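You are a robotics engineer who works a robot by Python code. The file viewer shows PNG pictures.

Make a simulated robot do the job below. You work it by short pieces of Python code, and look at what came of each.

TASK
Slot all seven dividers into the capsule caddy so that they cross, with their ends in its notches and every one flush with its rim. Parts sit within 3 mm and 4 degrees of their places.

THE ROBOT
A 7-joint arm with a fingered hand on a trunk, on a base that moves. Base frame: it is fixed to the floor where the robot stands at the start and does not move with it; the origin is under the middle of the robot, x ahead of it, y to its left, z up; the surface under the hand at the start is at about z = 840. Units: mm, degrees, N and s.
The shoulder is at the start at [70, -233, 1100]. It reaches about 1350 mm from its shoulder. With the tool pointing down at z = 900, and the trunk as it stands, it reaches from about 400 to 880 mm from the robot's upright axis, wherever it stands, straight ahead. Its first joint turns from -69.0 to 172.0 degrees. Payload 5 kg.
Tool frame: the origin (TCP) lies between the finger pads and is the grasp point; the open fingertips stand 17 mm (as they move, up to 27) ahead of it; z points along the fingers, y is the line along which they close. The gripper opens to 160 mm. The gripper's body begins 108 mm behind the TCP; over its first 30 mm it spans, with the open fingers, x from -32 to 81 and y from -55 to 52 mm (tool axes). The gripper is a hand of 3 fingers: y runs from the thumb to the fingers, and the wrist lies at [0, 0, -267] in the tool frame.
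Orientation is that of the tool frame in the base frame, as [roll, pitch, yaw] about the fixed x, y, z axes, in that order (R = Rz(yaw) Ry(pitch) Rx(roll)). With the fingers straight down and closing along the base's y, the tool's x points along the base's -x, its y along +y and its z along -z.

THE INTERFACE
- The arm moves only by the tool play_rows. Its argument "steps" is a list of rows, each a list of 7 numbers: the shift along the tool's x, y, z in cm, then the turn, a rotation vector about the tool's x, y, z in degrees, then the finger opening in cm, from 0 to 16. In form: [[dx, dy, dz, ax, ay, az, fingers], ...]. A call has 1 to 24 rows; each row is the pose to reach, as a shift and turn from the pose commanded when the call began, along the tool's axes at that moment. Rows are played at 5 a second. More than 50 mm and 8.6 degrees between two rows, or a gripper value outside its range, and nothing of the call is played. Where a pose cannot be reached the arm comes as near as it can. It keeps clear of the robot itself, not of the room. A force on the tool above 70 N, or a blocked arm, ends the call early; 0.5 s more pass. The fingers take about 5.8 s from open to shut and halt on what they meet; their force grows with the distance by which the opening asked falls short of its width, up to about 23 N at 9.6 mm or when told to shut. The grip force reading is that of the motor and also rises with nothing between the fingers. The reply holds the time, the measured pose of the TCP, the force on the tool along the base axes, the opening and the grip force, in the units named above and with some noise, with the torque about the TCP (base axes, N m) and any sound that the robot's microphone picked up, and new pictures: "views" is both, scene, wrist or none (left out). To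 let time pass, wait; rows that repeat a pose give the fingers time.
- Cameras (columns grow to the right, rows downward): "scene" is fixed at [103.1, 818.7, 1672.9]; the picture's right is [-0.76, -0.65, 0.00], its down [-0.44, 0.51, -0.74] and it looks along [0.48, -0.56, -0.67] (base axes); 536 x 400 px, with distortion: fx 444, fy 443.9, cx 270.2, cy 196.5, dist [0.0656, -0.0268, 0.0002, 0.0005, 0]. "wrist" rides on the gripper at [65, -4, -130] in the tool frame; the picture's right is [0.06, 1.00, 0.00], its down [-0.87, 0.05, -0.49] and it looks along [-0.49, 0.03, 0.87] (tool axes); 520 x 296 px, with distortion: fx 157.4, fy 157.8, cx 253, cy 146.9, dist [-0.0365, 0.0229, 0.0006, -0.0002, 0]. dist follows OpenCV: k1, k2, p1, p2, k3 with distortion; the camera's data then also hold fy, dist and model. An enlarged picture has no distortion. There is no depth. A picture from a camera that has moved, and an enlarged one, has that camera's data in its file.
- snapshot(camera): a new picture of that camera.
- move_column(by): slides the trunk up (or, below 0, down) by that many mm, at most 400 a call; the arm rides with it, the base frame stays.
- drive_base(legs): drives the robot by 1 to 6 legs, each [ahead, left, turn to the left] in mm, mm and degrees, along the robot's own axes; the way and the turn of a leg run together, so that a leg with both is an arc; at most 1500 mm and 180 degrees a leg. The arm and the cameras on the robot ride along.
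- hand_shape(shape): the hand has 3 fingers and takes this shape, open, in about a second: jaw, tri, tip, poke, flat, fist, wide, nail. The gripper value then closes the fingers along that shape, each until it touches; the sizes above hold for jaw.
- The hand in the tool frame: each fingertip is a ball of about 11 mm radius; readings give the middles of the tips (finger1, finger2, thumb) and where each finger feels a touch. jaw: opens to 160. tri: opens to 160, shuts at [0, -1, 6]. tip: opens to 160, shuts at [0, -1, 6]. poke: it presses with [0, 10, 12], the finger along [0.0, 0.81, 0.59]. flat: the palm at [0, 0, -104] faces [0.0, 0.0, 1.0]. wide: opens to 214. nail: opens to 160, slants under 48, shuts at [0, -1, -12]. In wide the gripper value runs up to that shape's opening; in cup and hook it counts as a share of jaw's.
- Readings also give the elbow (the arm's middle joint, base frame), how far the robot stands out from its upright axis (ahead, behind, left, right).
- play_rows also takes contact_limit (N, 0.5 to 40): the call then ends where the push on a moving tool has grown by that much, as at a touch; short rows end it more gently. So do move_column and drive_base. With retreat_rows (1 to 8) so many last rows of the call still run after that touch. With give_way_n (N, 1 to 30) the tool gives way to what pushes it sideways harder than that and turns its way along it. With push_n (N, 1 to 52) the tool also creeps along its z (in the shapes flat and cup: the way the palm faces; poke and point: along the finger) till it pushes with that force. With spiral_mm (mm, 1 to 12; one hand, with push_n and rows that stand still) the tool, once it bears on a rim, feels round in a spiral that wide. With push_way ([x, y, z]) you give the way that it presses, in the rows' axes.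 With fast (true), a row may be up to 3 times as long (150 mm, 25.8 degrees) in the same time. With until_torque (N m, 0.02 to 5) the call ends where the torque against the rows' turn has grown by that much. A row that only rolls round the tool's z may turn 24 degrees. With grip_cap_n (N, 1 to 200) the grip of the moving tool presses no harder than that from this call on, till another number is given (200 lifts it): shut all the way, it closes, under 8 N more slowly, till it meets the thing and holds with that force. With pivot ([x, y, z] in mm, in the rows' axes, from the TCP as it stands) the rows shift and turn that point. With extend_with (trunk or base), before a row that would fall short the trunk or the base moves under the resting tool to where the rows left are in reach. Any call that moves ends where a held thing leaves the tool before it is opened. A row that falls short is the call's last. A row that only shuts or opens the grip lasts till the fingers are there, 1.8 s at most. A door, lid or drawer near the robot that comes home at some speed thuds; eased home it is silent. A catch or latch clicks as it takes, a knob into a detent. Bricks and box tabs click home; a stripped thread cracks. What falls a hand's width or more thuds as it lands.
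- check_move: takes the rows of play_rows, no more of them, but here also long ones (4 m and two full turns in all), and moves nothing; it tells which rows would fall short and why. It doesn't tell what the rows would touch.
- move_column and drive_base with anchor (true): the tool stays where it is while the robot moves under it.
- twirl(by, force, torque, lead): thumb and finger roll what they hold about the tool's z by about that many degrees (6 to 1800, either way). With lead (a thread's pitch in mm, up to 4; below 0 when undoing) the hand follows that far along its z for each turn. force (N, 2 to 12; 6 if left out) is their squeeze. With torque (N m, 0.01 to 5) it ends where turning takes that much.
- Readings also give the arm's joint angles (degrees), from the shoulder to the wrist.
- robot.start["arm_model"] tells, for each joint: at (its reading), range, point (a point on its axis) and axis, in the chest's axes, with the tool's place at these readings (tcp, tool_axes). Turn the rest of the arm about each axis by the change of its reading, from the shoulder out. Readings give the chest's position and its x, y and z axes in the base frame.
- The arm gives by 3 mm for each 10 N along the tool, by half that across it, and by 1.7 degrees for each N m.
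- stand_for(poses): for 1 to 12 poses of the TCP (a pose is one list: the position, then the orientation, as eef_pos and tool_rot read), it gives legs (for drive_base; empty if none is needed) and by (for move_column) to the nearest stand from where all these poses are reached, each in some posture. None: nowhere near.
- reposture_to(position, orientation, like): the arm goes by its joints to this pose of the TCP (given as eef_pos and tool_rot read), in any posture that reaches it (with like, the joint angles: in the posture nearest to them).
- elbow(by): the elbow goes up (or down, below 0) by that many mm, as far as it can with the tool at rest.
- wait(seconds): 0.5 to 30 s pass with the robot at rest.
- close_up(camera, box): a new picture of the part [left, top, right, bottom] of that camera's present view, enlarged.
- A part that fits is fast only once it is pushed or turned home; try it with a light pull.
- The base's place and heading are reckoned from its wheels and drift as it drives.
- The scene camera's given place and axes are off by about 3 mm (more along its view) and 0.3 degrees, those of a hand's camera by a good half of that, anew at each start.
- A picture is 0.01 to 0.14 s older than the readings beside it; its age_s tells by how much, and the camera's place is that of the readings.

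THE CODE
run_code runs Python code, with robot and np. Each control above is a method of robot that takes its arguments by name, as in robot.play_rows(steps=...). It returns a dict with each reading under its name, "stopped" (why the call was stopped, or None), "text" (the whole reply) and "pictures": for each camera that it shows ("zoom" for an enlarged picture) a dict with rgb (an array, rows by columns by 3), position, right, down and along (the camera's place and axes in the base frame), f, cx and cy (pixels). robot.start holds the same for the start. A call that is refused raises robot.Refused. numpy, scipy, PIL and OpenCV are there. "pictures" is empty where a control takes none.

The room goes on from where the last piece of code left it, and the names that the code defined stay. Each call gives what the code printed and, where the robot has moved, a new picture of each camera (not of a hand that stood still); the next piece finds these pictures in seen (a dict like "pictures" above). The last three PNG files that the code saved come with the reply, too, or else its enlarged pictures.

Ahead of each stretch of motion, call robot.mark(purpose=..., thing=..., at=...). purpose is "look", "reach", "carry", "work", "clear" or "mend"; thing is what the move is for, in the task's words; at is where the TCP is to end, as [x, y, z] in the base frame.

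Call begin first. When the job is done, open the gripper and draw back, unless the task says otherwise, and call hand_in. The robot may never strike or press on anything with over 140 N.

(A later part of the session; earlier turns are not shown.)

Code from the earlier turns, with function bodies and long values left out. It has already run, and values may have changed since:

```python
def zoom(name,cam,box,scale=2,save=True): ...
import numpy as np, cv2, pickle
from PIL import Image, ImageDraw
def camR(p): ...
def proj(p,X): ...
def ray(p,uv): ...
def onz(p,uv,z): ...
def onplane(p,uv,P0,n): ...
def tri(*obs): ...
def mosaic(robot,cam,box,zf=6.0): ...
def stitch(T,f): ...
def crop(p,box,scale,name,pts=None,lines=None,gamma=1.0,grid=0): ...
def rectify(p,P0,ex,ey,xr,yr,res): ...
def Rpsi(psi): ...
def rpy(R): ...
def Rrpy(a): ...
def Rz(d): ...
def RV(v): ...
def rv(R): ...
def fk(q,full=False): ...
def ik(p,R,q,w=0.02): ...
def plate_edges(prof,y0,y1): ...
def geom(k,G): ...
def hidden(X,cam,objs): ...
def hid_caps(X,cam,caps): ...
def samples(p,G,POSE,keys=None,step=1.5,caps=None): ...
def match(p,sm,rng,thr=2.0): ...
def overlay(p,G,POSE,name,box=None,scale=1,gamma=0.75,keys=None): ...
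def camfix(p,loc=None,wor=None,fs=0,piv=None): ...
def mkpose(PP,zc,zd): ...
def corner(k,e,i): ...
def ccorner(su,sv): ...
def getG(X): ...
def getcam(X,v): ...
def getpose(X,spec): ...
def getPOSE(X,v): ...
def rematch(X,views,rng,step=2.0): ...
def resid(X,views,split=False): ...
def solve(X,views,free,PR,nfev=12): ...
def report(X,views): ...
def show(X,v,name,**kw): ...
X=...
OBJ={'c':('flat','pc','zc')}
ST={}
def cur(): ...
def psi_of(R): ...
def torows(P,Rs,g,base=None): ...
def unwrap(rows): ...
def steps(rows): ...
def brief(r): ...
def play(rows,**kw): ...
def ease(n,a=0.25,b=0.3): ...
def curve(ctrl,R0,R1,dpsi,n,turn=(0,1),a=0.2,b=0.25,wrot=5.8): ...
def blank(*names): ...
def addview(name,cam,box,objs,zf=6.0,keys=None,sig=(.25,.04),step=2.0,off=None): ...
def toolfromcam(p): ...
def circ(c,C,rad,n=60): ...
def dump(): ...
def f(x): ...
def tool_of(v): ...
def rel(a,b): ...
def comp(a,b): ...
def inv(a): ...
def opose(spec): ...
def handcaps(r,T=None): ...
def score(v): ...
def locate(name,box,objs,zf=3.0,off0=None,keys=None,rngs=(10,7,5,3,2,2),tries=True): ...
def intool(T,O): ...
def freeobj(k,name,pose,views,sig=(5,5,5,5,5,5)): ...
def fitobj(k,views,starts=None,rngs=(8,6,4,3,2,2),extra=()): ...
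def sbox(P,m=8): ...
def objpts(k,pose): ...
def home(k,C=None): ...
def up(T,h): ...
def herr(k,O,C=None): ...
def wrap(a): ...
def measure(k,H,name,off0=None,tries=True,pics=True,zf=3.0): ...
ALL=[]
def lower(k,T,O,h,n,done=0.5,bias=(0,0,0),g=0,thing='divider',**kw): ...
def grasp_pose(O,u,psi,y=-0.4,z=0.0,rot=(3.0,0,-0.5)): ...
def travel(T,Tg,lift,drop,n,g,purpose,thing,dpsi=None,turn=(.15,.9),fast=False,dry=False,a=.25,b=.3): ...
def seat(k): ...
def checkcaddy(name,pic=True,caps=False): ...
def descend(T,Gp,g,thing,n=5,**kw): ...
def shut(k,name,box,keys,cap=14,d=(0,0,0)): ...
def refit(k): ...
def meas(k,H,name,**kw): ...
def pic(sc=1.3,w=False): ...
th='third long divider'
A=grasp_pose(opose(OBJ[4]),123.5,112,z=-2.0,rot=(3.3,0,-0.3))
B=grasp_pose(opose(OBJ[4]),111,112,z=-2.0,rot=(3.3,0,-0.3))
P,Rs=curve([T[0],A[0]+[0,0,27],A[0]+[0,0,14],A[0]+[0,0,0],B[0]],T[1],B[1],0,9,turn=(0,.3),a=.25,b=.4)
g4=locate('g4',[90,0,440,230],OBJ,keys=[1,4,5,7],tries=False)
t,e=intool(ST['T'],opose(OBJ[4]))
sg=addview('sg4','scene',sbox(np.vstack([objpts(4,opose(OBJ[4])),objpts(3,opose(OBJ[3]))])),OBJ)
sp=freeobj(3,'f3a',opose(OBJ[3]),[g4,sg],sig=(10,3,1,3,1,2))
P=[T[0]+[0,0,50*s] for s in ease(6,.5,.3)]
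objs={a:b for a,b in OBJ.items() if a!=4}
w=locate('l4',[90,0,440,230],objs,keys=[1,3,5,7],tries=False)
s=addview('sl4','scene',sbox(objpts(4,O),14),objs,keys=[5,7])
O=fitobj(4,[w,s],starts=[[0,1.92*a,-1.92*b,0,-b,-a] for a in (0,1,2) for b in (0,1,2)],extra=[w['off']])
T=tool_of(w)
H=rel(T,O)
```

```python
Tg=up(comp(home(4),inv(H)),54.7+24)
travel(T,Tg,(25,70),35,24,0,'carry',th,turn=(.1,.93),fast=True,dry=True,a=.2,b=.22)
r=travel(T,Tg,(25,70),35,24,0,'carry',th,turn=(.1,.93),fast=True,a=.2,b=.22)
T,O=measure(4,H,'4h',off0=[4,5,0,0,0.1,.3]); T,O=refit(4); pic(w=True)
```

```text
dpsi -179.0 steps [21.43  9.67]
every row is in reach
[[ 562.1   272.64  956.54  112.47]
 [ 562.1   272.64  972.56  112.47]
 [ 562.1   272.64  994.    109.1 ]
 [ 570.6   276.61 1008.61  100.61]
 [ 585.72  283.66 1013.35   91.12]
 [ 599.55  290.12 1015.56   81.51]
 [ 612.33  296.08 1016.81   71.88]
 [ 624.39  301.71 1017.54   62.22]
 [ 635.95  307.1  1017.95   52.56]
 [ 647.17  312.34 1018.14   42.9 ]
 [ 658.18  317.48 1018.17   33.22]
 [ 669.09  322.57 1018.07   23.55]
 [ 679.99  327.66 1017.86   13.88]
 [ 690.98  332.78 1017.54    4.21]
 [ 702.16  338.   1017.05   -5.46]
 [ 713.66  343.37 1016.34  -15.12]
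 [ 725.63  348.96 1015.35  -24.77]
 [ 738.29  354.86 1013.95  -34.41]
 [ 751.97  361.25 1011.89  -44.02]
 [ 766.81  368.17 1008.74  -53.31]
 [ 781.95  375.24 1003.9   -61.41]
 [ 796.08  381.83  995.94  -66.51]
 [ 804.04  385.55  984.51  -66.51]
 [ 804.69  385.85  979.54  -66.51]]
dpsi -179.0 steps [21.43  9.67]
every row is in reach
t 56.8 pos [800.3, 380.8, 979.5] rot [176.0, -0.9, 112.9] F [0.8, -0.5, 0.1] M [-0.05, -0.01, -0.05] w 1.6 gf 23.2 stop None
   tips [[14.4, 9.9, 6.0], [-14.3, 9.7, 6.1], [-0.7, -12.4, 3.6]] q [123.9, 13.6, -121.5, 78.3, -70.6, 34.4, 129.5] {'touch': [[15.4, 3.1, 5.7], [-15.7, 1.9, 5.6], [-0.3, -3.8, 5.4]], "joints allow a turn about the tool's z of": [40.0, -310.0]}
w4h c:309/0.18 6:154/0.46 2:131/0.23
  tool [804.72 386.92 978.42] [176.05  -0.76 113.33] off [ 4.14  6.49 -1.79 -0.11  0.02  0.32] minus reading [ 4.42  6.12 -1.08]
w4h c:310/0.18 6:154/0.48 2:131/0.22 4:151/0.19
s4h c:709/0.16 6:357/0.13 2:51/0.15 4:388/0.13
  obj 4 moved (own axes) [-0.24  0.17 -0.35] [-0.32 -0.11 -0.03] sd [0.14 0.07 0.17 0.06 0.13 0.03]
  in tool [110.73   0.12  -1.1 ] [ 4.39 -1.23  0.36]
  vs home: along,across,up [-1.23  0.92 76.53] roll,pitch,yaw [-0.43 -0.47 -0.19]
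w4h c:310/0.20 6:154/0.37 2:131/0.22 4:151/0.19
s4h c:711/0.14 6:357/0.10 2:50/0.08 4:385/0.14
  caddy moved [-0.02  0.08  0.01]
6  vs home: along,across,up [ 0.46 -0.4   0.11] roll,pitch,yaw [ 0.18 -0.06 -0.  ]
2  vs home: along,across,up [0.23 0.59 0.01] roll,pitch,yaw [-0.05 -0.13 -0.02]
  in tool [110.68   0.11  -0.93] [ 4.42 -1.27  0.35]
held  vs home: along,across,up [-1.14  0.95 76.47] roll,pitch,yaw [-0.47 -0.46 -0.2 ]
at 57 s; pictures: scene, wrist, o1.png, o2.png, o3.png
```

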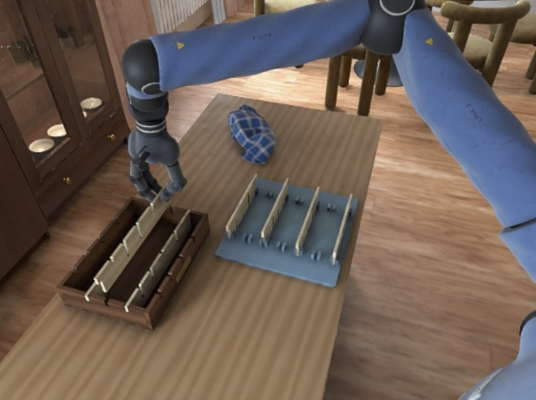

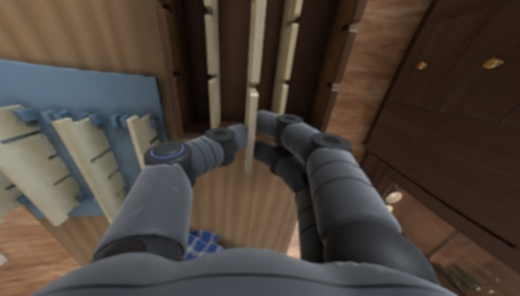

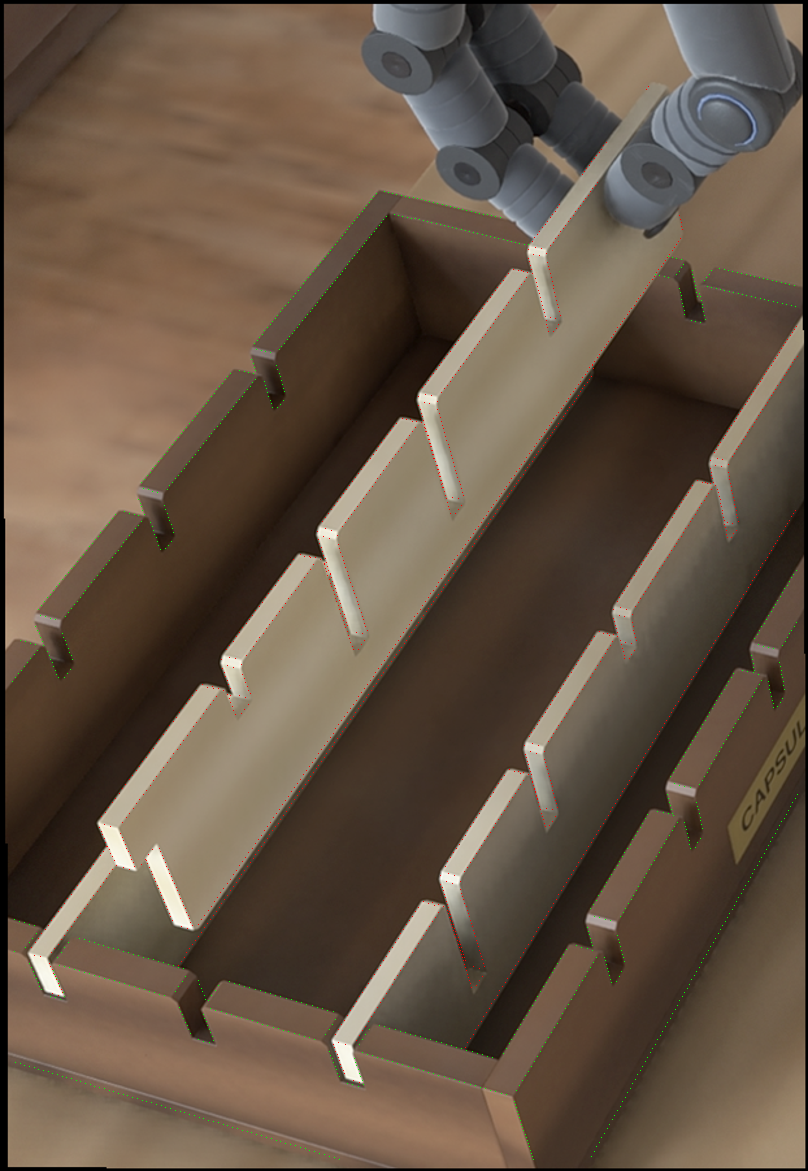

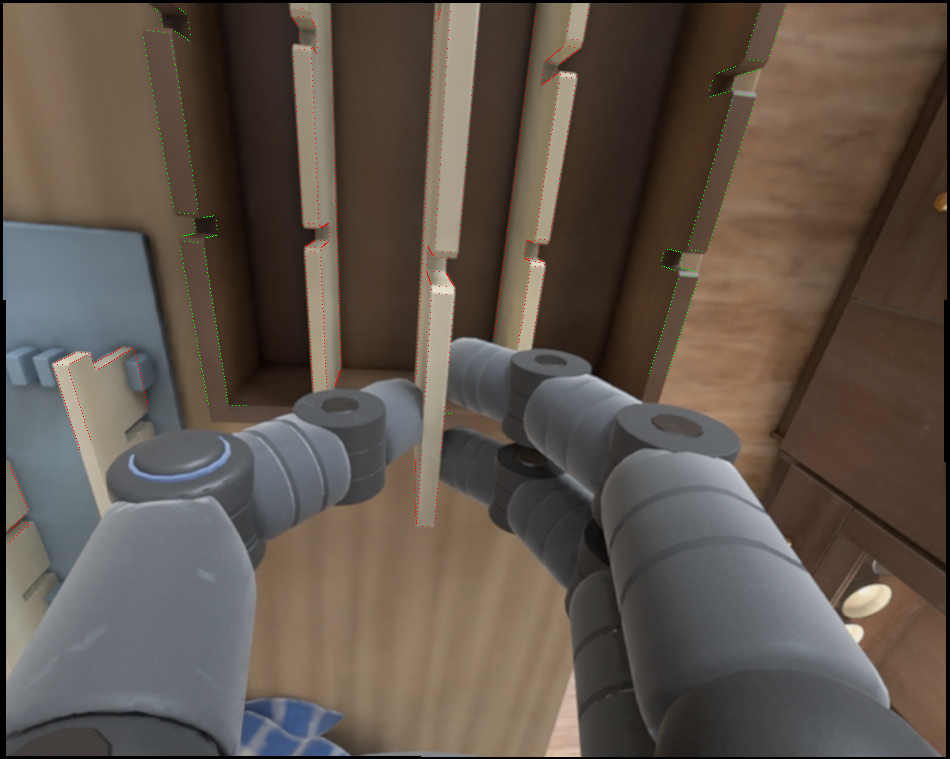

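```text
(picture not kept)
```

```python
r,H=lower(4,T,O,42,7,done=0.35,thing=th,contact_limit=4)
T,O=meas(4,H,'4i'); t,e=herr(4,O)
bot=t[0]-54.7*np.radians(e[1]); print('bottom along',bot)
if abs(bot)<=0.55 and abs(e[1])<0.6 and not r['stopped']:
    r,H=lower(4,T,O,21,4,done=0.5,thing=th,contact_limit=5)
    T,O=meas(4,H,'4k')
pic()
```

```text
t 58.9 pos [800.1, 379.9, 944.6] rot [175.6, -1.4, 113.1] F [0.4, -0.1, -2.0] M [-0.09, 0.0, -0.01] w 1.6 gf 23.2 stop None
   tips [[14.4, 9.9, 6.0], [-14.3, 9.7, 6.1], [-0.7, -12.4, 3.6]] q [121.7, 14.6, -121.2, 80.0, -68.5, 31.8, 131.2] {'touch': [[14.7, 1.1, 5.3], [-14.6, 2.1, 7.1], [-0.4, -4.2, 5.7]], "joints allow a turn about the tool's z of": [40.0, -320.0]}
w4i c:256/0.23 6:121/0.33 2:116/0.24 4:139/0.20
s4i c:633/0.12 6:352/0.11 2:292/0.09 4:385/0.18
  caddy moved [-0.06  0.02 -0.  ]
6  vs home: along,across,up [ 0.5  -0.38  0.07] roll,pitch,yaw [ 0.37 -0.06 -0.03]
2  vs home: along,across,up [0.24 0.5  0.02] roll,pitch,yaw [ 0.04 -0.06 -0.04]
  in tool [110.71  -0.78  -2.18] [ 4.31 -0.68 -0.11]
held  vs home: along,across,up [-1.23  0.14 43.91] roll,pitch,yaw [0.01 0.67 0.29]
  vs home: along,across,up [-1.23  0.14 43.91] roll,pitch,yaw [0.01 0.67 0.29]
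bottom along -1.8700582431258486
at 59 s; pictures: scene, wrist, o1.png, o2.png, o3.png
```

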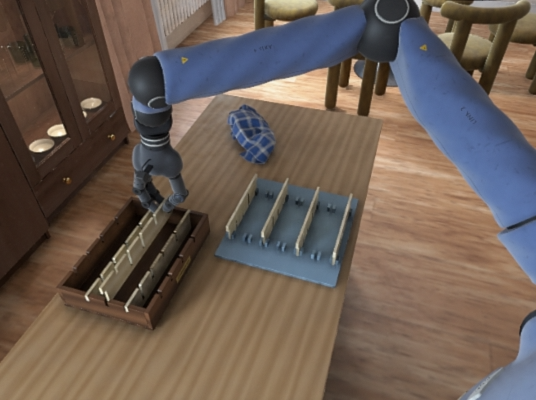

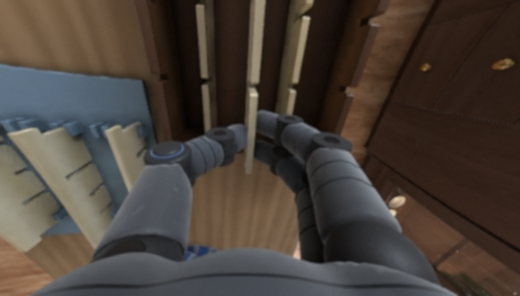

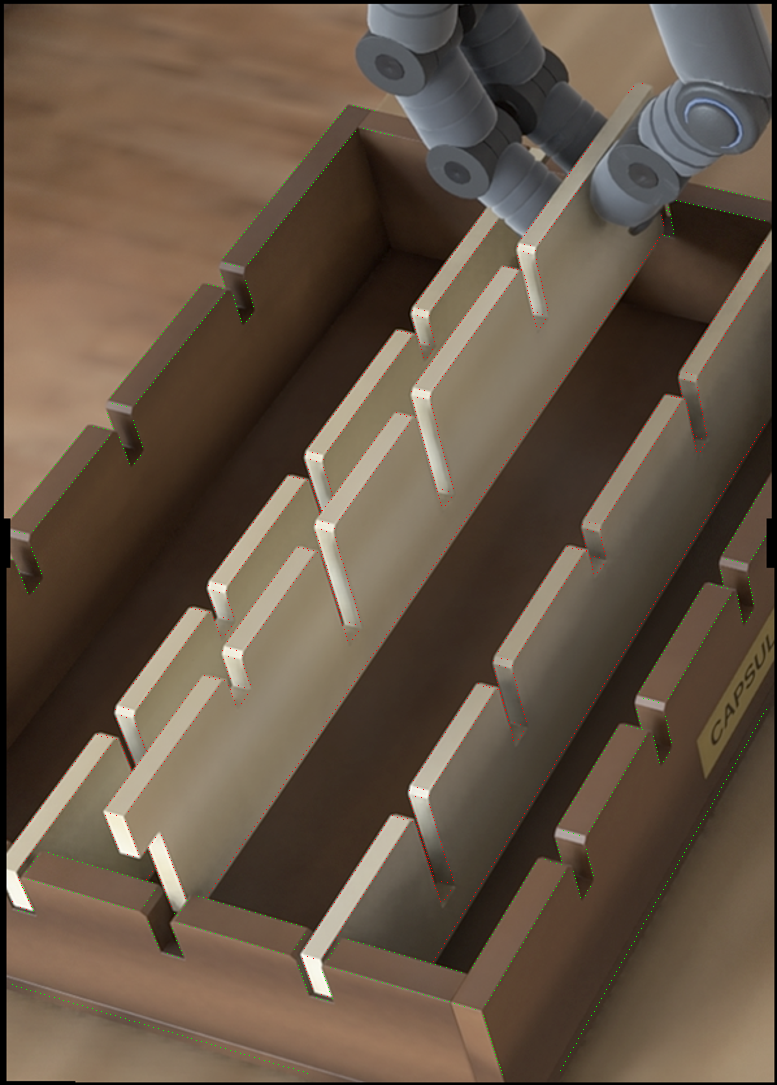

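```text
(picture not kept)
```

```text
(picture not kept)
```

```python
ims=[]
for w,s in ALL[-2:]:
    ims.append(np.array(show(X,w,None,box=(380,0,530,550),scale=2.2)))
    ims.append(np.array(crop(w['p'],(380,0,530,550),2.2,None)))
Image.fromarray(np.hstack(ims)).save('o1.png'); blank('o2.png','o3.png')
```

```text
at 59 s; pictures: o1.png, o2.png, o3.png
```

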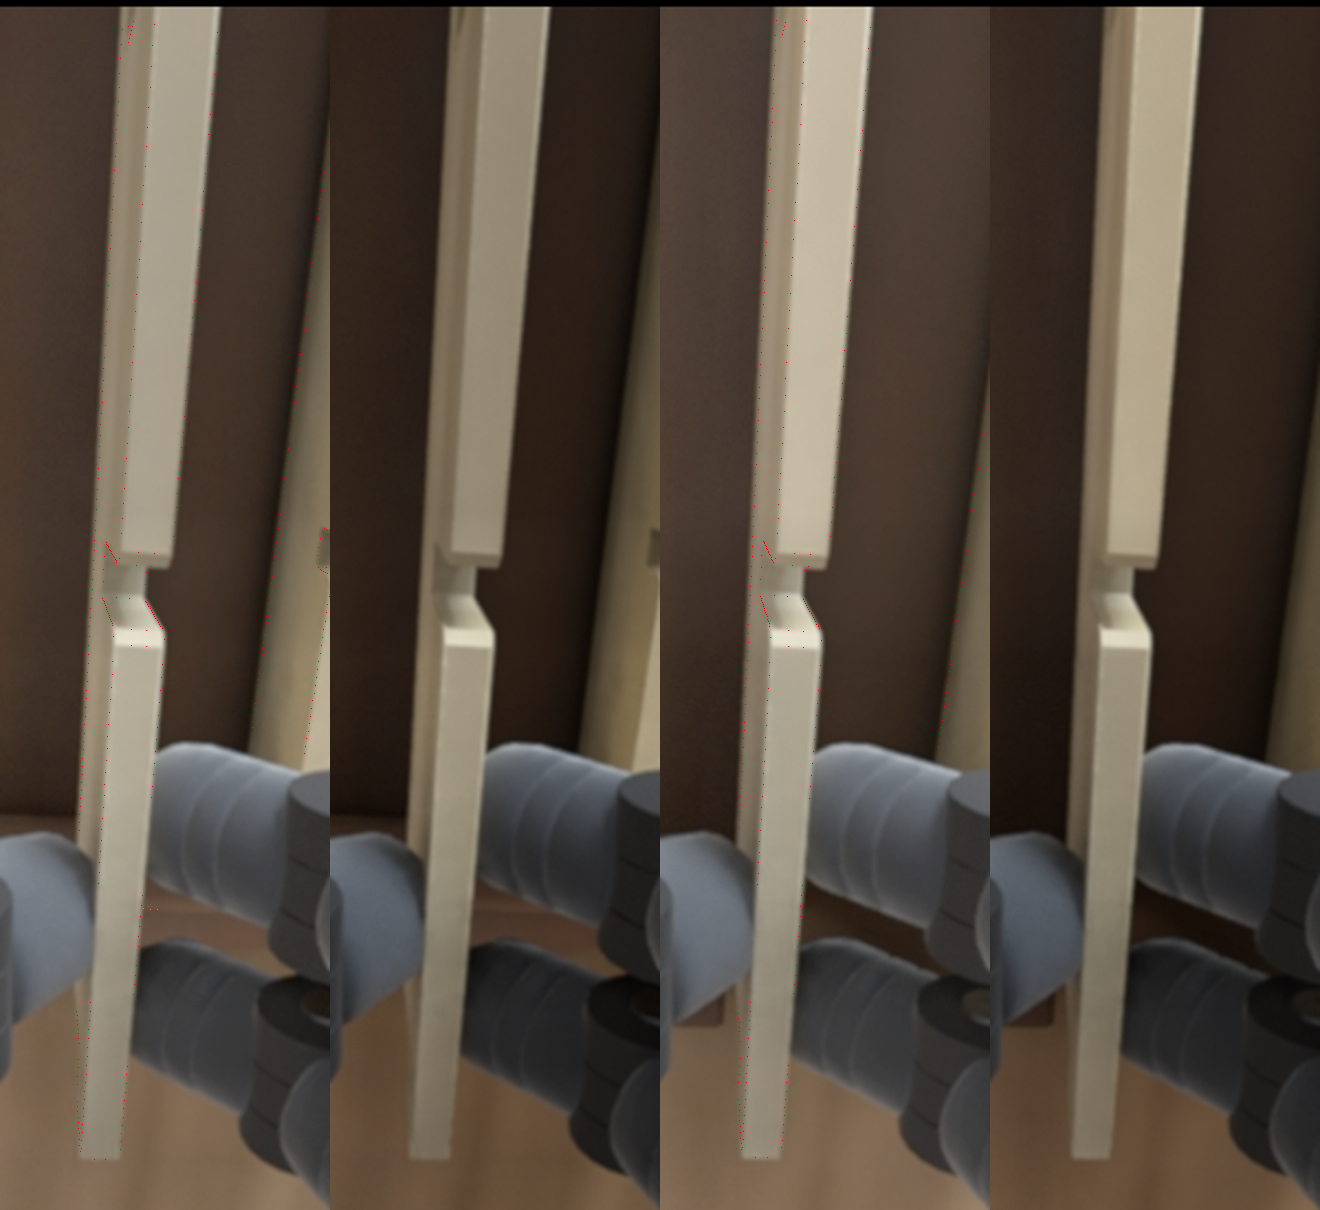

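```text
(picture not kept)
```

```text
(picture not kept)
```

```python
def nudge(k,T,d,thing,n=1,g=0,**kw):
    D=home(k)[1]@np.array(d,float); robot.mark(purpose='carry',thing=thing,at=list(map(float,cur()[0]+D)))
    return play(torows([T[0]+D*(i+1)/n for i in range(n)],[T[1]]*n,g,base=T),**kw)
r=nudge(4,T,(1.5,0,-1.0),th,contact_limit=4)
T,O=meas(4,rel(T,O),'4j'); t,e=herr(4,O)
bot=t[0]-54.7*np.radians(e[1]); print('bottom along',bot)
if abs(bot)<=0.55 and abs(e[1])<0.6 and not r['stopped']:
    r,H=lower(4,T,O,21,4,done=0.7,thing=th,contact_limit=5)
    T,O=meas(4,H,'4k')
pic()
```

```text
t 59.6 pos [801.3, 378.2, 942.8] rot [175.6, -1.4, 113.1] F [0.9, -0.6, -1.3] M [-0.06, -0.05, 0.02] w 1.6 gf 23.0 stop None
   tips [[14.4, 9.9, 6.0], [-14.3, 9.7, 6.1], [-0.7, -12.4, 3.6]] q [121.6, 14.7, -121.4, 80.1, -68.3, 31.8, 131.2] {'touch': [[14.8, 2.3, 4.5], [-14.9, 1.5, 6.2], [0.1, -4.0, 4.8]], "joints allow a turn about the tool's z of": [40.0, -320.0]}
w4j c:257/0.23 6:128/0.34 2:114/0.23 4:149/0.25
s4j c:618/0.13 6:353/0.11 2:284/0.10 4:386/0.18
  caddy moved [ 0.02 -0.03  0.01]
6  vs home: along,across,up [ 0.49 -0.37  0.04] roll,pitch,yaw [ 0.29 -0.02 -0.01]
2  vs home: along,across,up [ 0.24  0.54 -0.01] roll,pitch,yaw [0.03 0.01 0.01]
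  in tool [110.91  -0.93  -2.84] [ 4.34 -0.56 -0.18]
held  vs home: along,across,up [ 0.33 -0.38 43.16] roll,pitch,yaw [-0.09  0.72  0.39]
  vs home: along,across,up [ 0.33 -0.38 43.16] roll,pitch,yaw [-0.09  0.72  0.39]
bottom along -0.35699575098536834
at 60 s; pictures: scene, wrist, o1.png, o2.png, o3.png
```

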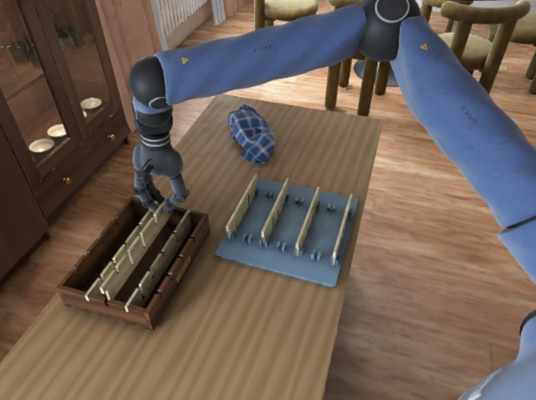

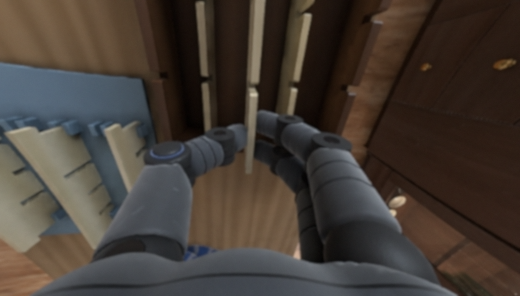

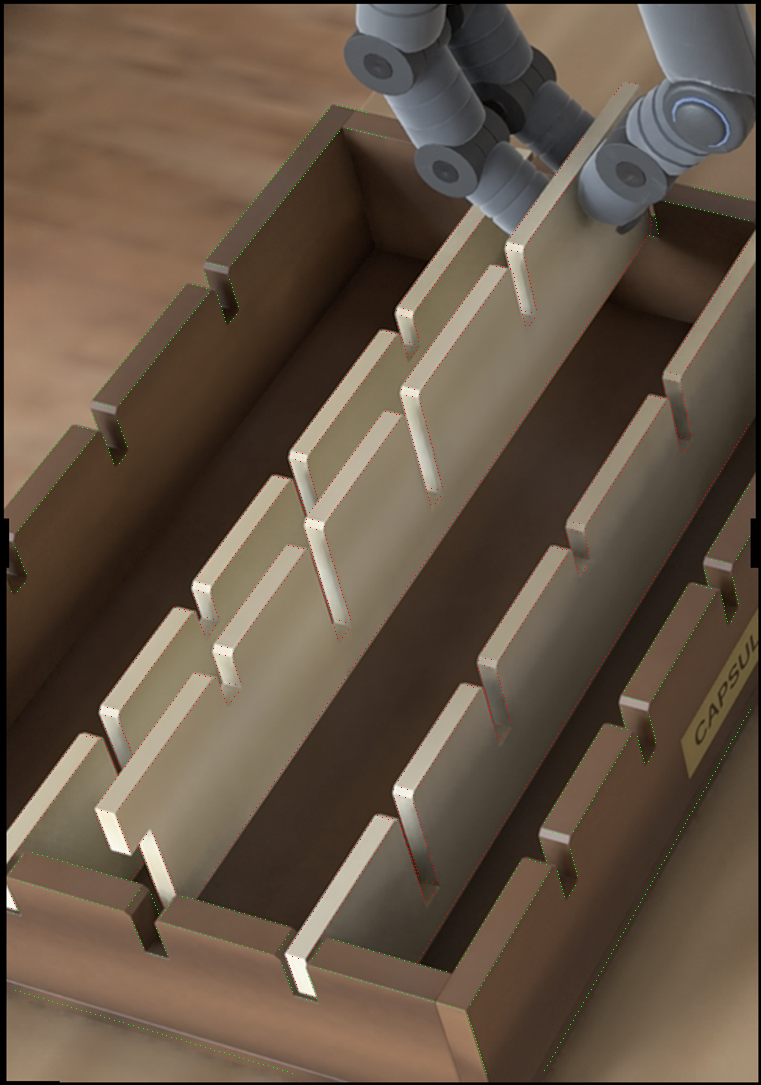

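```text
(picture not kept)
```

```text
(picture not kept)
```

```python
r,H=lower(4,T,O,22,5,done=0.7,bias=(0.15,0,0),thing=th,contact_limit=5)
T,O=meas(4,H,'4k'); pic()
```

```text
t 61.1 pos [801.2, 379.6, 922.6] rot [175.6, -0.9, 113.0] F [0.3, 0.2, 0.1] M [-0.09, -0.02, 0.01] w 1.6 gf 23.5 stop None
   tips [[14.4, 9.9, 6.0], [-14.3, 9.7, 6.1], [-0.7, -12.4, 3.6]] q [120.4, 14.8, -121.4, 80.7, -67.7, 29.9, 131.8] {'touch': [[14.7, 2.0, 4.5], [-14.5, 2.5, 5.3], [-0.1, -3.7, 5.1]], "joints allow a turn about the tool's z of": [40.0, -320.0]}
w4k c:231/0.32 6:119/0.35 2:91/0.18 4:142/0.21
s4k c:539/0.11 6:342/0.09 2:273/0.10 4:361/0.15
  caddy moved [ 0.02 -0.02  0.  ]
6  vs home: along,across,up [ 0.49 -0.38  0.09] roll,pitch,yaw [ 0.23 -0.06 -0.02]
2  vs home: along,across,up [0.2  0.49 0.02] roll,pitch,yaw [ 0.11 -0.   -0.01]
  in tool [110.75  -1.27  -2.71] [ 4.49 -0.41 -0.37]
held  vs home: along,across,up [ 0.06  0.36 21.86] roll,pitch,yaw [-0.07  0.42  0.58]
at 61 s; pictures: scene, wrist, o1.png, o2.png, o3.png
```

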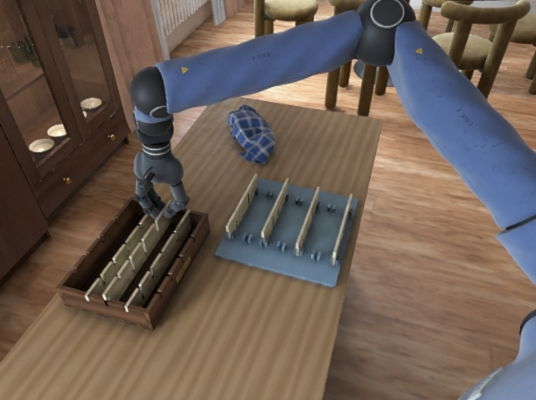

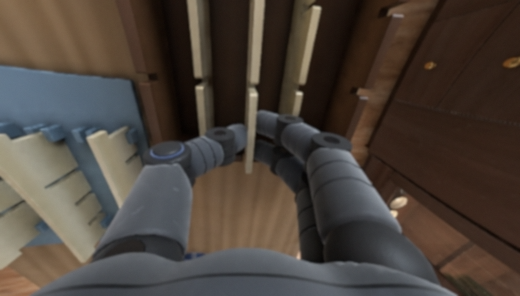

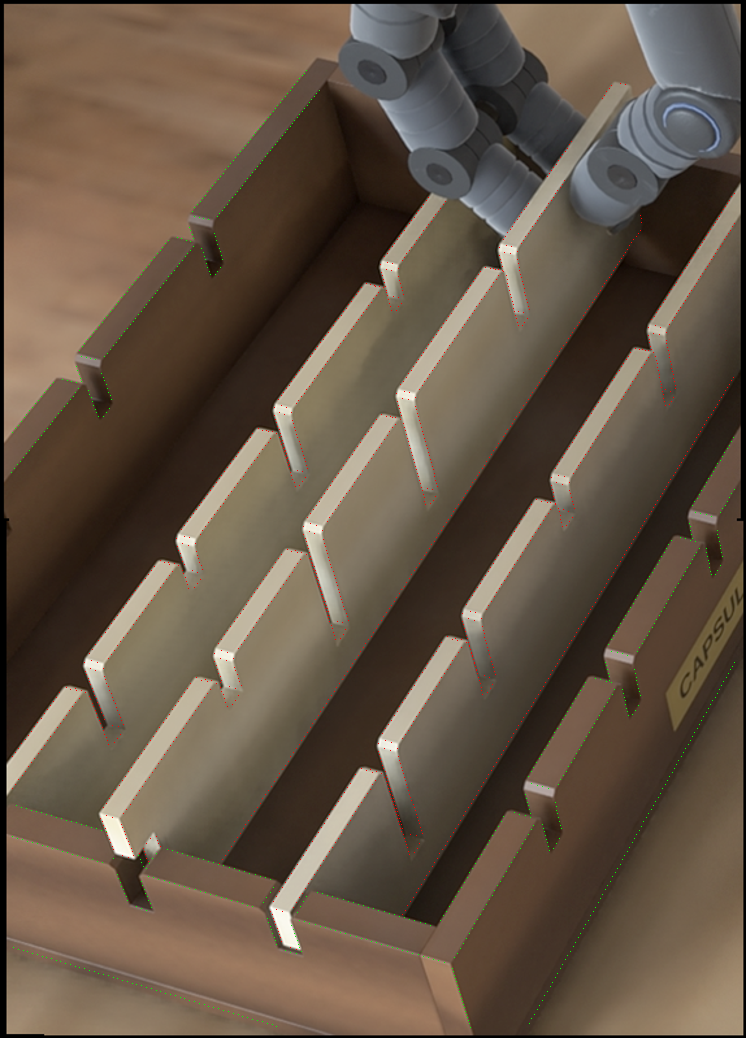

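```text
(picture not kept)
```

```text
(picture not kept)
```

```python
r,H=lower(4,T,O,12,5,done=0.15,bias=(0.1,0,0),thing=th,contact_limit=5)
T,O=meas(4,H,'4l'); t,e=herr(4,O)
if not r['stopped'] and t[2]+abs(e[1])*2.6<15.5 and abs(t[1])+abs(e[2])*2.6<1.1:
    r,H=lower(4,T,O,0.5,3,done=0.5,bias=(0.2,0,0),thing=th,contact_limit=6)
    T,O=meas(4,H,'4m')
pic()
```

```text
t 62.6 pos [800.8, 377.9, 914.5] rot [175.5, -0.4, 112.2] F [0.0, 0.2, -0.2] M [-0.06, -0.03, 0.04] w 1.6 gf 22.7 stop None
   tips [[14.4, 9.9, 6.0], [-14.3, 9.7, 6.1], [-0.7, -12.4, 3.6]] q [119.9, 14.9, -121.2, 81.4, -67.7, 28.7, 133.0] {'touch': [[15.4, 1.9, 4.8], [-15.2, 3.0, 6.4], [-0.2, -3.9, 4.6]], "joints allow a turn about the tool's z of": [40.0, -320.0]}
w4l c:224/0.41 6:114/0.37 2:89/0.17 4:152/0.24
s4l c:535/0.11 6:351/0.10 2:264/0.11 4:365/0.15
  caddy moved [ 0.01 -0.    0.  ]
6  vs home: along,across,up [ 0.5  -0.39  0.08] roll,pitch,yaw [ 0.23 -0.03 -0.02]
2  vs home: along,across,up [0.21 0.46 0.03] roll,pitch,yaw [ 0.2  -0.01 -0.02]
  in tool [110.72  -1.35  -2.88] [ 4.63 -0.36 -0.4 ]
held  vs home: along,across,up [ 0.51  0.09 12.8 ] roll,pitch,yaw [-0.04 -0.04 -0.14]
  vs home: along,across,up [ 0.51  0.09 12.8 ] roll,pitch,yaw [-0.04 -0.04 -0.14]
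t 63.6 pos [799.3, 379.0, 903.5] rot [175.4, -0.4, 112.2] F [0.1, -0.5, -1.0] M [-0.04, 0.01, 0.0] w 1.6 gf 23.1 stop None
   tips [[14.4, 9.9, 6.0], [-14.3, 9.7, 6.1], [-0.7, -12.4, 3.6]] q [119.1, 15.0, -121.1, 81.5, -67.4, 27.8, 133.2] {'touch': [[15.2, 1.9, 5.8], [-14.7, 2.4, 6.3], [0.0, -4.4, 4.8]], "joints allow a turn about the tool's z of": [40.0, -320.0]}
w4m c:227/0.40 6:102/0.43 2:78/0.16 4:147/0.24
s4m c:540/0.13 6:348/0.10 2:254/0.11 4:355/0.12
  caddy moved [-0.03  0.01 -0.  ]
6  vs home: along,across,up [ 0.52 -0.38  0.07] roll,pitch,yaw [0.37 0.   0.  ]
2  vs home: along,across,up [0.22 0.49 0.01] roll,pitch,yaw [ 0.22 -0.06 -0.04]
  in tool [110.64  -1.51  -2.66] [ 4.47 -0.51 -0.48]
held  vs home: along,across,up [0.06 0.38 0.84] roll,pitch,yaw [-0.04 -0.13 -0.08]
at 64 s; pictures: scene, wrist, o1.png, o2.png, o3.png
```

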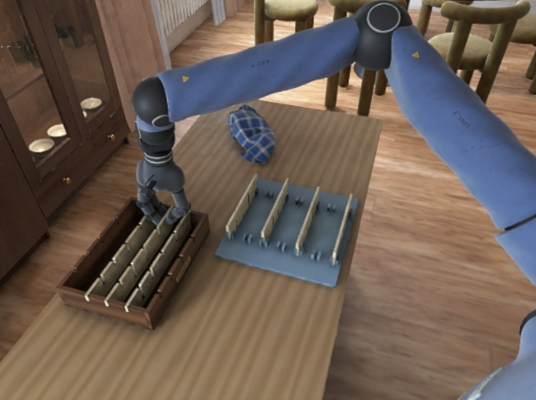

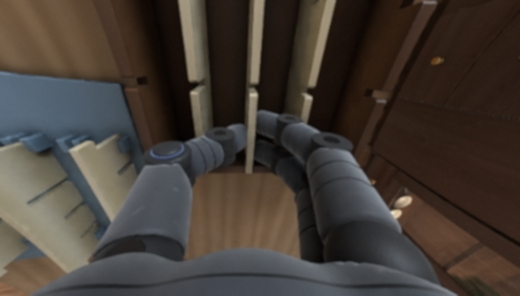

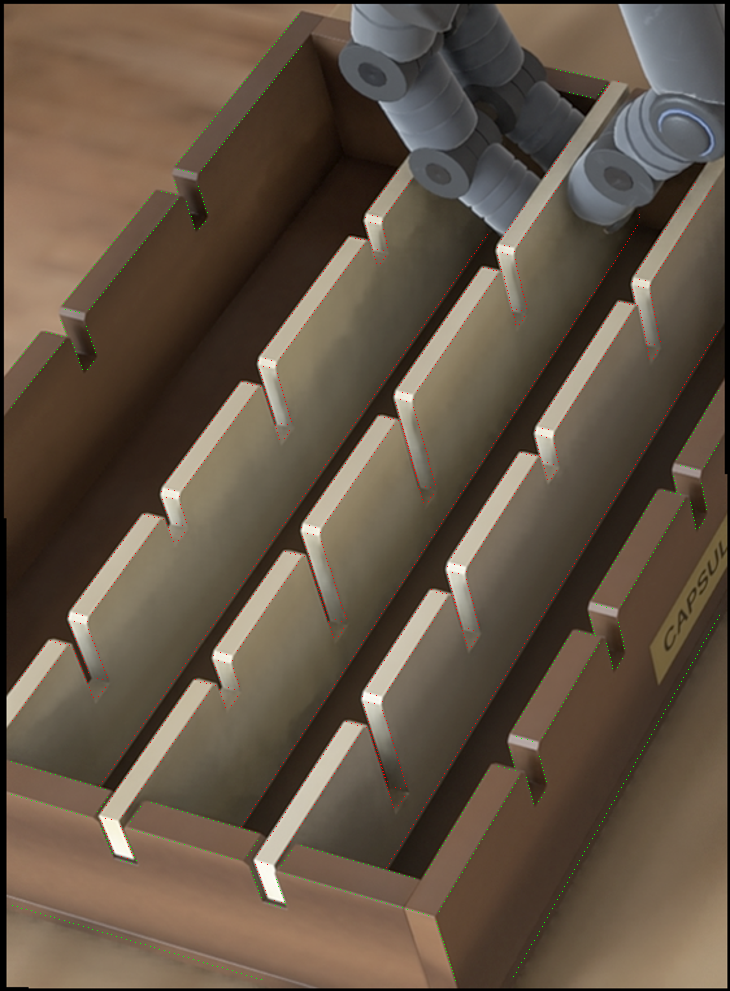

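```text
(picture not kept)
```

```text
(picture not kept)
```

```python
robot.mark(purpose='clear',thing=th,at=list(map(float,cur()[0])))
r=play([[0,0,0,0,0,0,1.3]])
th='first short divider'
Gp=grasp_pose(opose(OBJ[5]),-67.5,-68,y=-0.7,z=-1.2,rot=(3.8,0,-0.1))
Tg=up(Gp,33); Tg=(Tg[0]-[3.5,-2,0],Tg[1])
r=travel(T,Tg,(24,60),30,15,13,'reach',th)
seat(4); s=checkcaddy('k3')
h=locate('h5',[100,0,460,215],OBJ,keys=[1,3,5,7],off0=[8,3.5,-1,-.1,.1,.3])
print('grasp target in tool',rel(ST['T'],Gp)[0],rv(rel(ST['T'],Gp)[1]))
show(X,h,'o1.png',scale=1); blank('o3.png')
```

```text
t 64.6 pos [800.3, 379.4, 903.0] rot [175.4, -0.5, 112.2] F [0.2, 0.5, 0.0] M [-0.02, -0.02, 0.01] w 11.5 gf 0.0 stop None
   tips [[15.1, 16.0, 5.9], [-14.8, 16.2, 6.8], [-0.4, -18.4, 5.3]] q [119.0, 15.0, -121.0, 81.6, -67.3, 27.8, 133.3] {'mean force': [-0.06, -0.12, -0.35], "joints allow a turn about the tool's z of": [40.0, -320.0]}
dpsi -0.3 steps [36.31  0.11]
every row is in reach
t 68.1 pos [560.5, 77.3, 931.2] rot [175.7, -0.2, 111.8] F [0.3, -0.8, 0.4] M [0.01, -0.03, 0.02] w 12.3 gf 0.0 stop None
   tips [[14.9, 17.0, 6.3], [-14.9, 16.9, 6.8], [-0.4, -18.4, 5.3]] q [136.9, 52.0, -127.9, 119.4, -74.4, 21.2, 129.7] {"joints allow a turn about the tool's z of": [40.0, -300.0]}
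k3 c:1120/0.15 6:396/0.10 2:361/0.11 4:413/0.13
  caddy moved [ 0.05 -0.04 -0.01]
6  vs home: along,across,up [ 0.56 -0.31  0.  ] roll,pitch,yaw [ 0.19 -0.    0.02]
2  vs home: along,across,up [0.26 0.49 0.  ] roll,pitch,yaw [ 0.27 -0.07 -0.04]
4  vs home: along,across,up [-0.59  0.34  0.  ] roll,pitch,yaw [ 0.23 -0.02 -0.02]
h5 1:193/0.09 3:184/0.15 5:180/0.19 7:163/0.48
  tool [568.54  82.25 929.93] [175.78  -0.09 112.06] off [ 8.64  3.72 -0.34 -0.04 -0.02  0.24] minus reading [ 8.04  4.95 -1.27]
grasp target in tool [ 0.99  0.13 28.85] [ 0.42 -0.07 -0.22]
at 68 s; pictures: scene, wrist, o2.png, o1.png, o3.png
```

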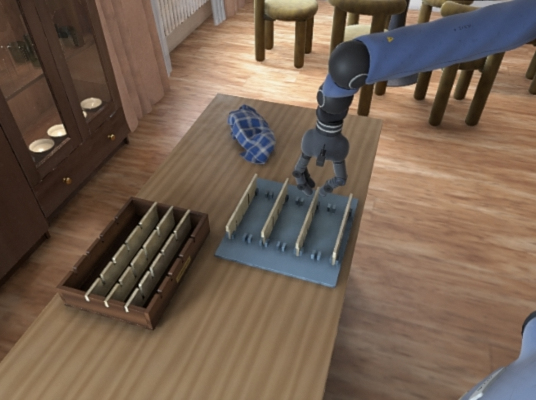

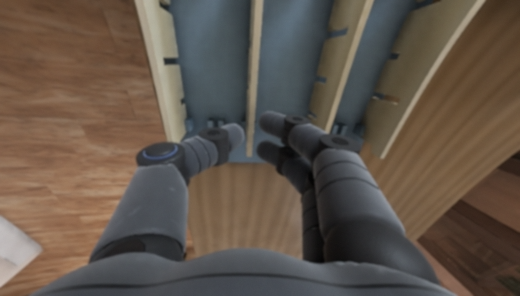

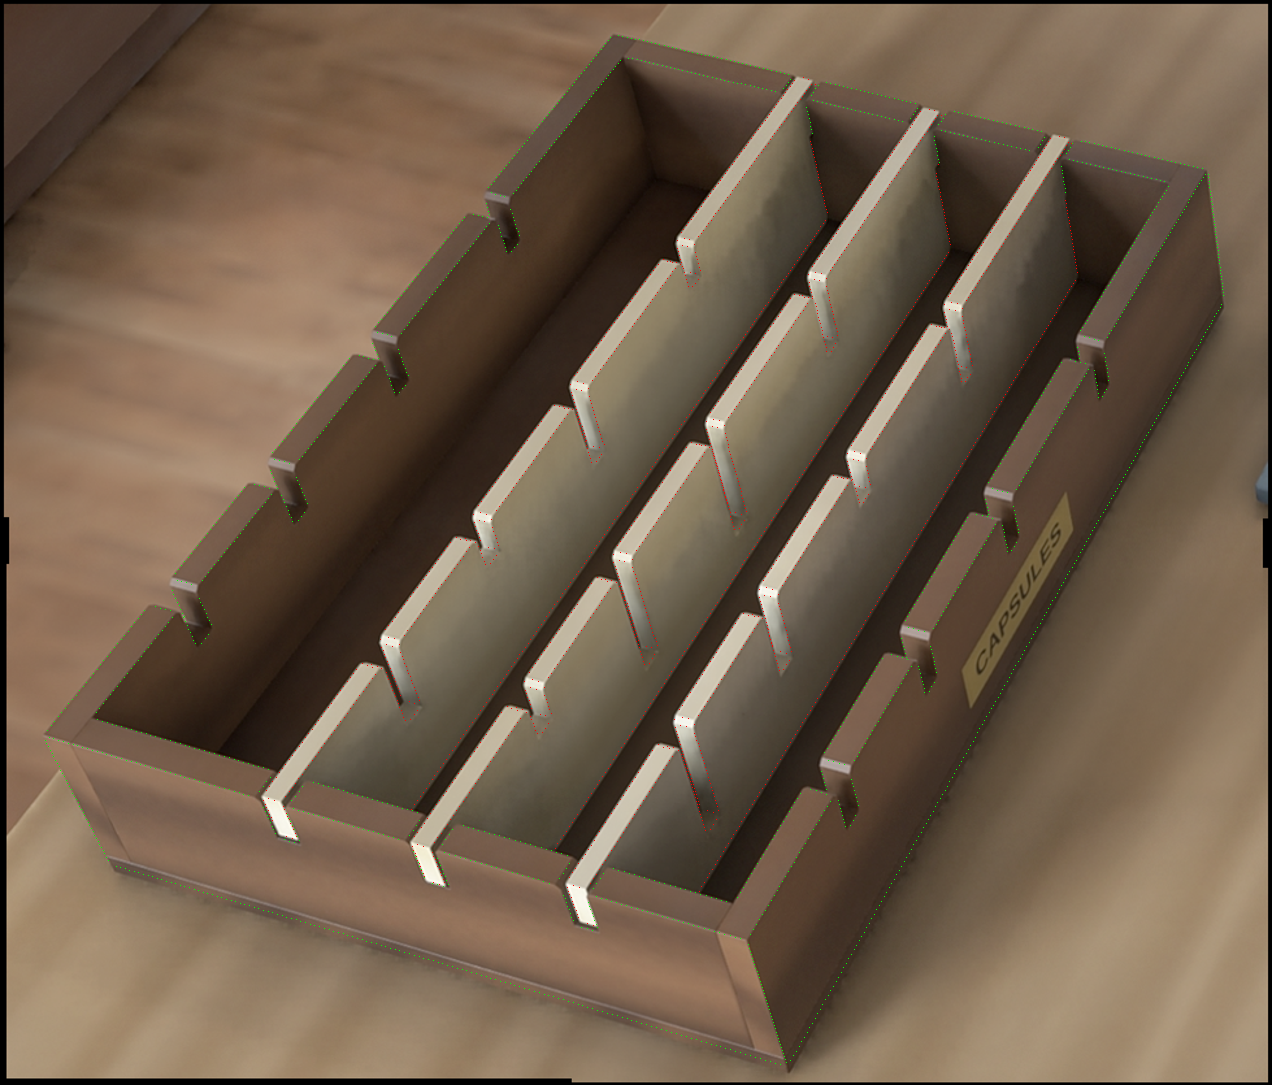

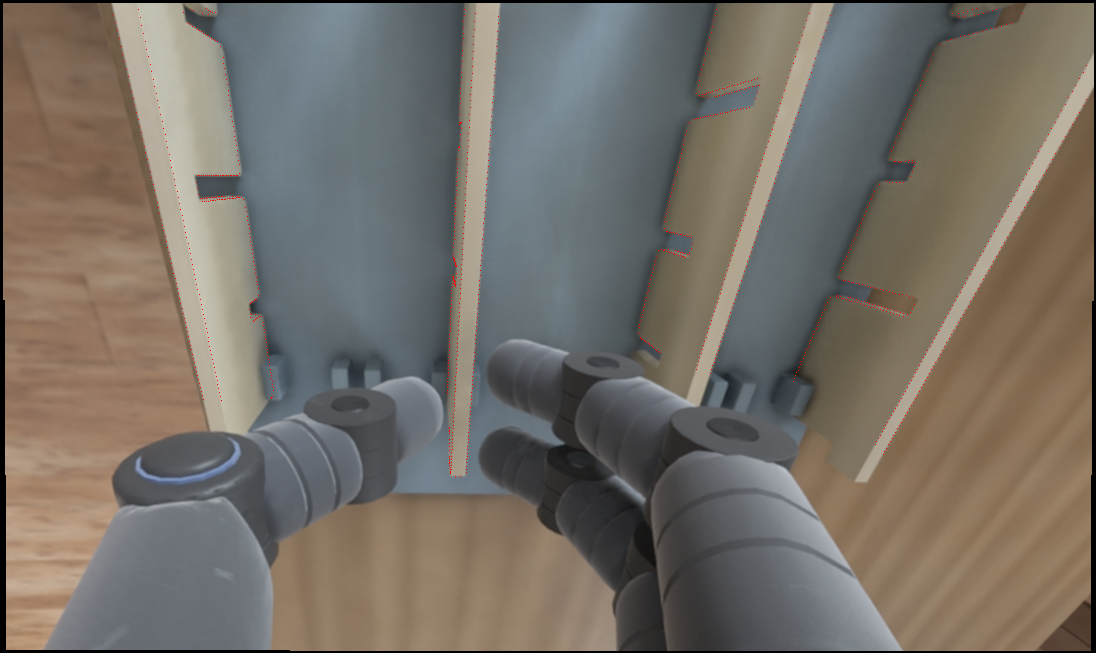

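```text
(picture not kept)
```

```python
lib17=r'''
def pickcarry(k,Gp,th,box,keys,name,off0,n=20,shift=(0,0,0)):
    r=descend(ST['T'],Gp,13,th,contact_limit=5); assert not r['stopped']
    g=locate('g'+name,box,OBJ,keys=keys+[k],tries=False); t,e=intool(ST['T'],opose(OBJ[k])); print(t,e)
    y0=t[1]-t[0]*np.radians(e[2]); z0=t[2]+t[0]*np.radians(e[1]); print('at grip y,z',y0,z0)
    if not(abs(y0+0.8)<1.6 and -3.2<z0<0.5 and abs(t[0]-67.8)<2):
        show(X,g,'o1.png'); raise SystemExit('grasp off')
    T,O=shut(k,name,box,keys or [k],cap=23); H=rel(T,O); assert len(ST['r'].get('touch',[]))==3
    Tg=up(comp(home(k),inv(H)),54.7+15); Tg=(Tg[0]+shift,Tg[1])
    r=travel(T,Tg,(50,110),38,n,0,'carry',th,turn=(.17,.92),a=.22,b=.27); assert not r['stopped']
    return meas(k,H,name+'h',off0=off0,tries=True)
'''
open('lib17.py','w').write(lib17); exec(lib17)
T,O=pickcarry(5,Gp,th,[100,0,460,230],[1,3,7],'5',[2,5,0,0,.1,.3],shift=(5,0,0)); pic(w=True)
```

```text
t 69.8 pos [561.9, 80.9, 903.5] rot [176.3, -0.1, 112.3] F [-0.1, -0.1, 1.1] M [0.0, 0.04, 0.0] w 12.3 gf 0.1 stop None
   tips [[14.9, 17.0, 6.3], [-14.9, 16.9, 6.8], [-0.4, -18.4, 5.3]] q [134.2, 51.8, -128.0, 119.6, -73.2, 19.1, 129.8] {"joints allow a turn about the tool's z of": [40.0, -300.0]}
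g5 1:143/0.11 3:157/0.17 7:139/0.33 5:182/0.21
  tool [570.33  84.82 901.79] [176.38  -0.03 112.56] off [ 9.2   3.92 -0.84 -0.15  0.04  0.34] minus reading [ 8.43  3.92 -1.71]
[66.83 -0.9  -0.55] [ 3.62 -0.03  0.19]
at grip y,z -1.1222347398531967 -0.5870766864423405
t 71.0 pos [562.0, 80.8, 903.4] rot [176.3, 0.0, 112.3] F [0.3, -0.7, 0.6] M [-0.01, -0.03, -0.02] w 2.7 gf 22.9 stop None
   tips [[15.4, 10.7, 5.4], [-15.1, 10.4, 5.8], [-0.5, -12.2, 3.9]] q [134.2, 51.8, -128.1, 119.6, -73.2, 19.0, 129.9] {'mean force': [0.03, -0.15, 0.14], 'touch': [[15.5, 3.0, 5.5], [-15.6, 2.8, 5.4], [0.4, -2.9, 5.7]], "joints allow a turn about the tool's z of": [40.0, -300.0]}
c5 1:147/0.10 3:157/0.19 7:144/0.52
  tool [570.46  84.74 901.78] [176.39   0.04 112.55] off [ 9.18  4.   -0.9  -0.19  0.06  0.33] minus reading [ 8.46  3.94 -1.62]
c5 1:146/0.11 3:157/0.19 7:145/0.40 5:148/0.20
sc5 3:17/0.21 7:332/0.31 5:290/0.11
  obj 5 moved (own axes) [-0.26 -0.84 -0.15] [ 1.01  0.01 -0.08] sd [0.12 0.17 0.35 0.15 0.13 0.03]
  in tool [66.73 -0.11 -0.42] [ 4.64 -0.01  0.26]
dpsi 90.8 steps [41.92  7.46]
every row is in reach
t 75.5 pos [832.4, 511.5, 974.6] rot [175.4, 0.1, -156.8] F [-0.4, 0.5, -0.5] M [-0.03, -0.03, 0.03] w 2.1 gf 23.0 stop None
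   tips [[15.4, 10.7, 5.4], [-15.1, 10.4, 5.8], [-0.5, -12.2, 3.9]] q [122.7, -3.0, -130.9, 60.9, -64.1, 51.8, 40.9] {'touch': [[14.9, 2.4, 5.9], [-15.4, 1.8, 5.1], [0.3, -3.1, 6.0]], "joints allow a turn about the tool's z of": [140.0, -230.0]}
w5h c:260/0.19 6:69/0.18 2:334/0.26 4:357/0.30 5:144/0.30
s5h c:404/0.11 6:224/0.07 2:231/0.11 4:272/0.12 5:289/0.24
  caddy moved [-0.05  0.06  0.01]
6  vs home: along,across,up [ 0.57 -0.28 -0.02] roll,pitch,yaw [-0.07  0.01  0.02]
2  vs home: along,across,up [ 0.25  0.57 -0.05] roll,pitch,yaw [-0.21 -0.01 -0.  ]
4  vs home: along,across,up [-0.52  0.28  0.08] roll,pitch,yaw [0.32 0.01 0.  ]
  in tool [67.58  0.22 -1.99] [5.24 0.07 0.71]
held  vs home: along,across,up [-1.72 -2.4  72.37] roll,pitch,yaw [ 0.73 -0.01 -0.26]
at 75 s; pictures: scene, wrist, o1.png, o2.png, o3.png
```

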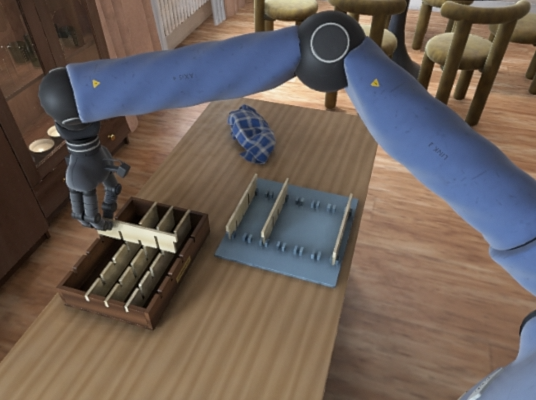

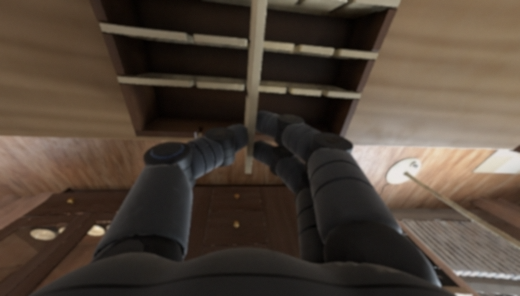

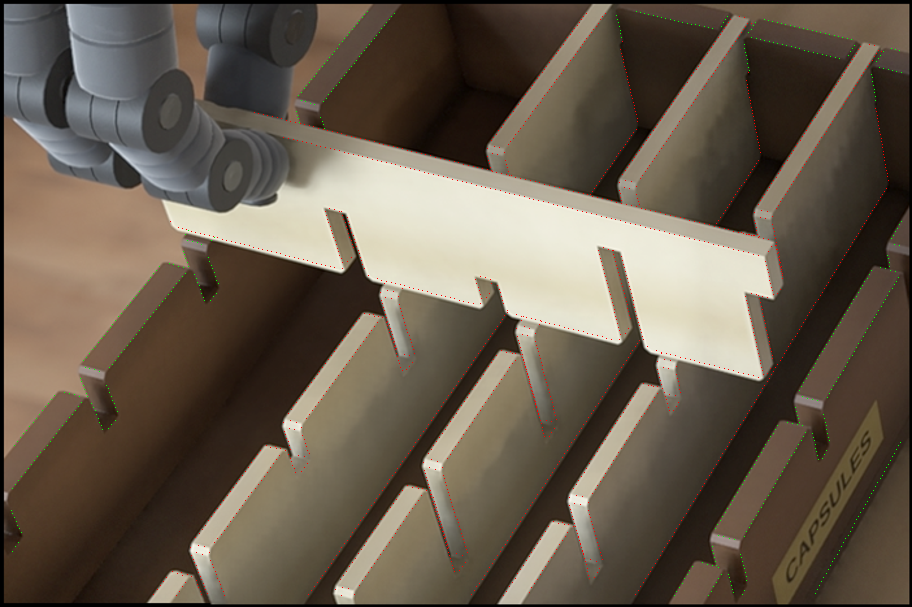

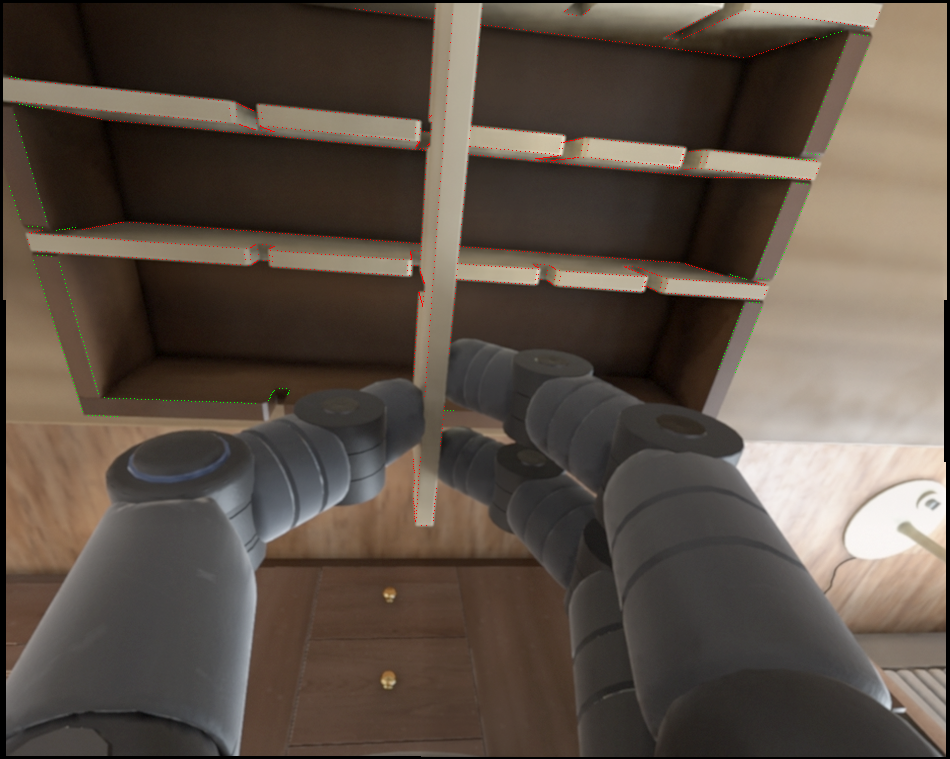

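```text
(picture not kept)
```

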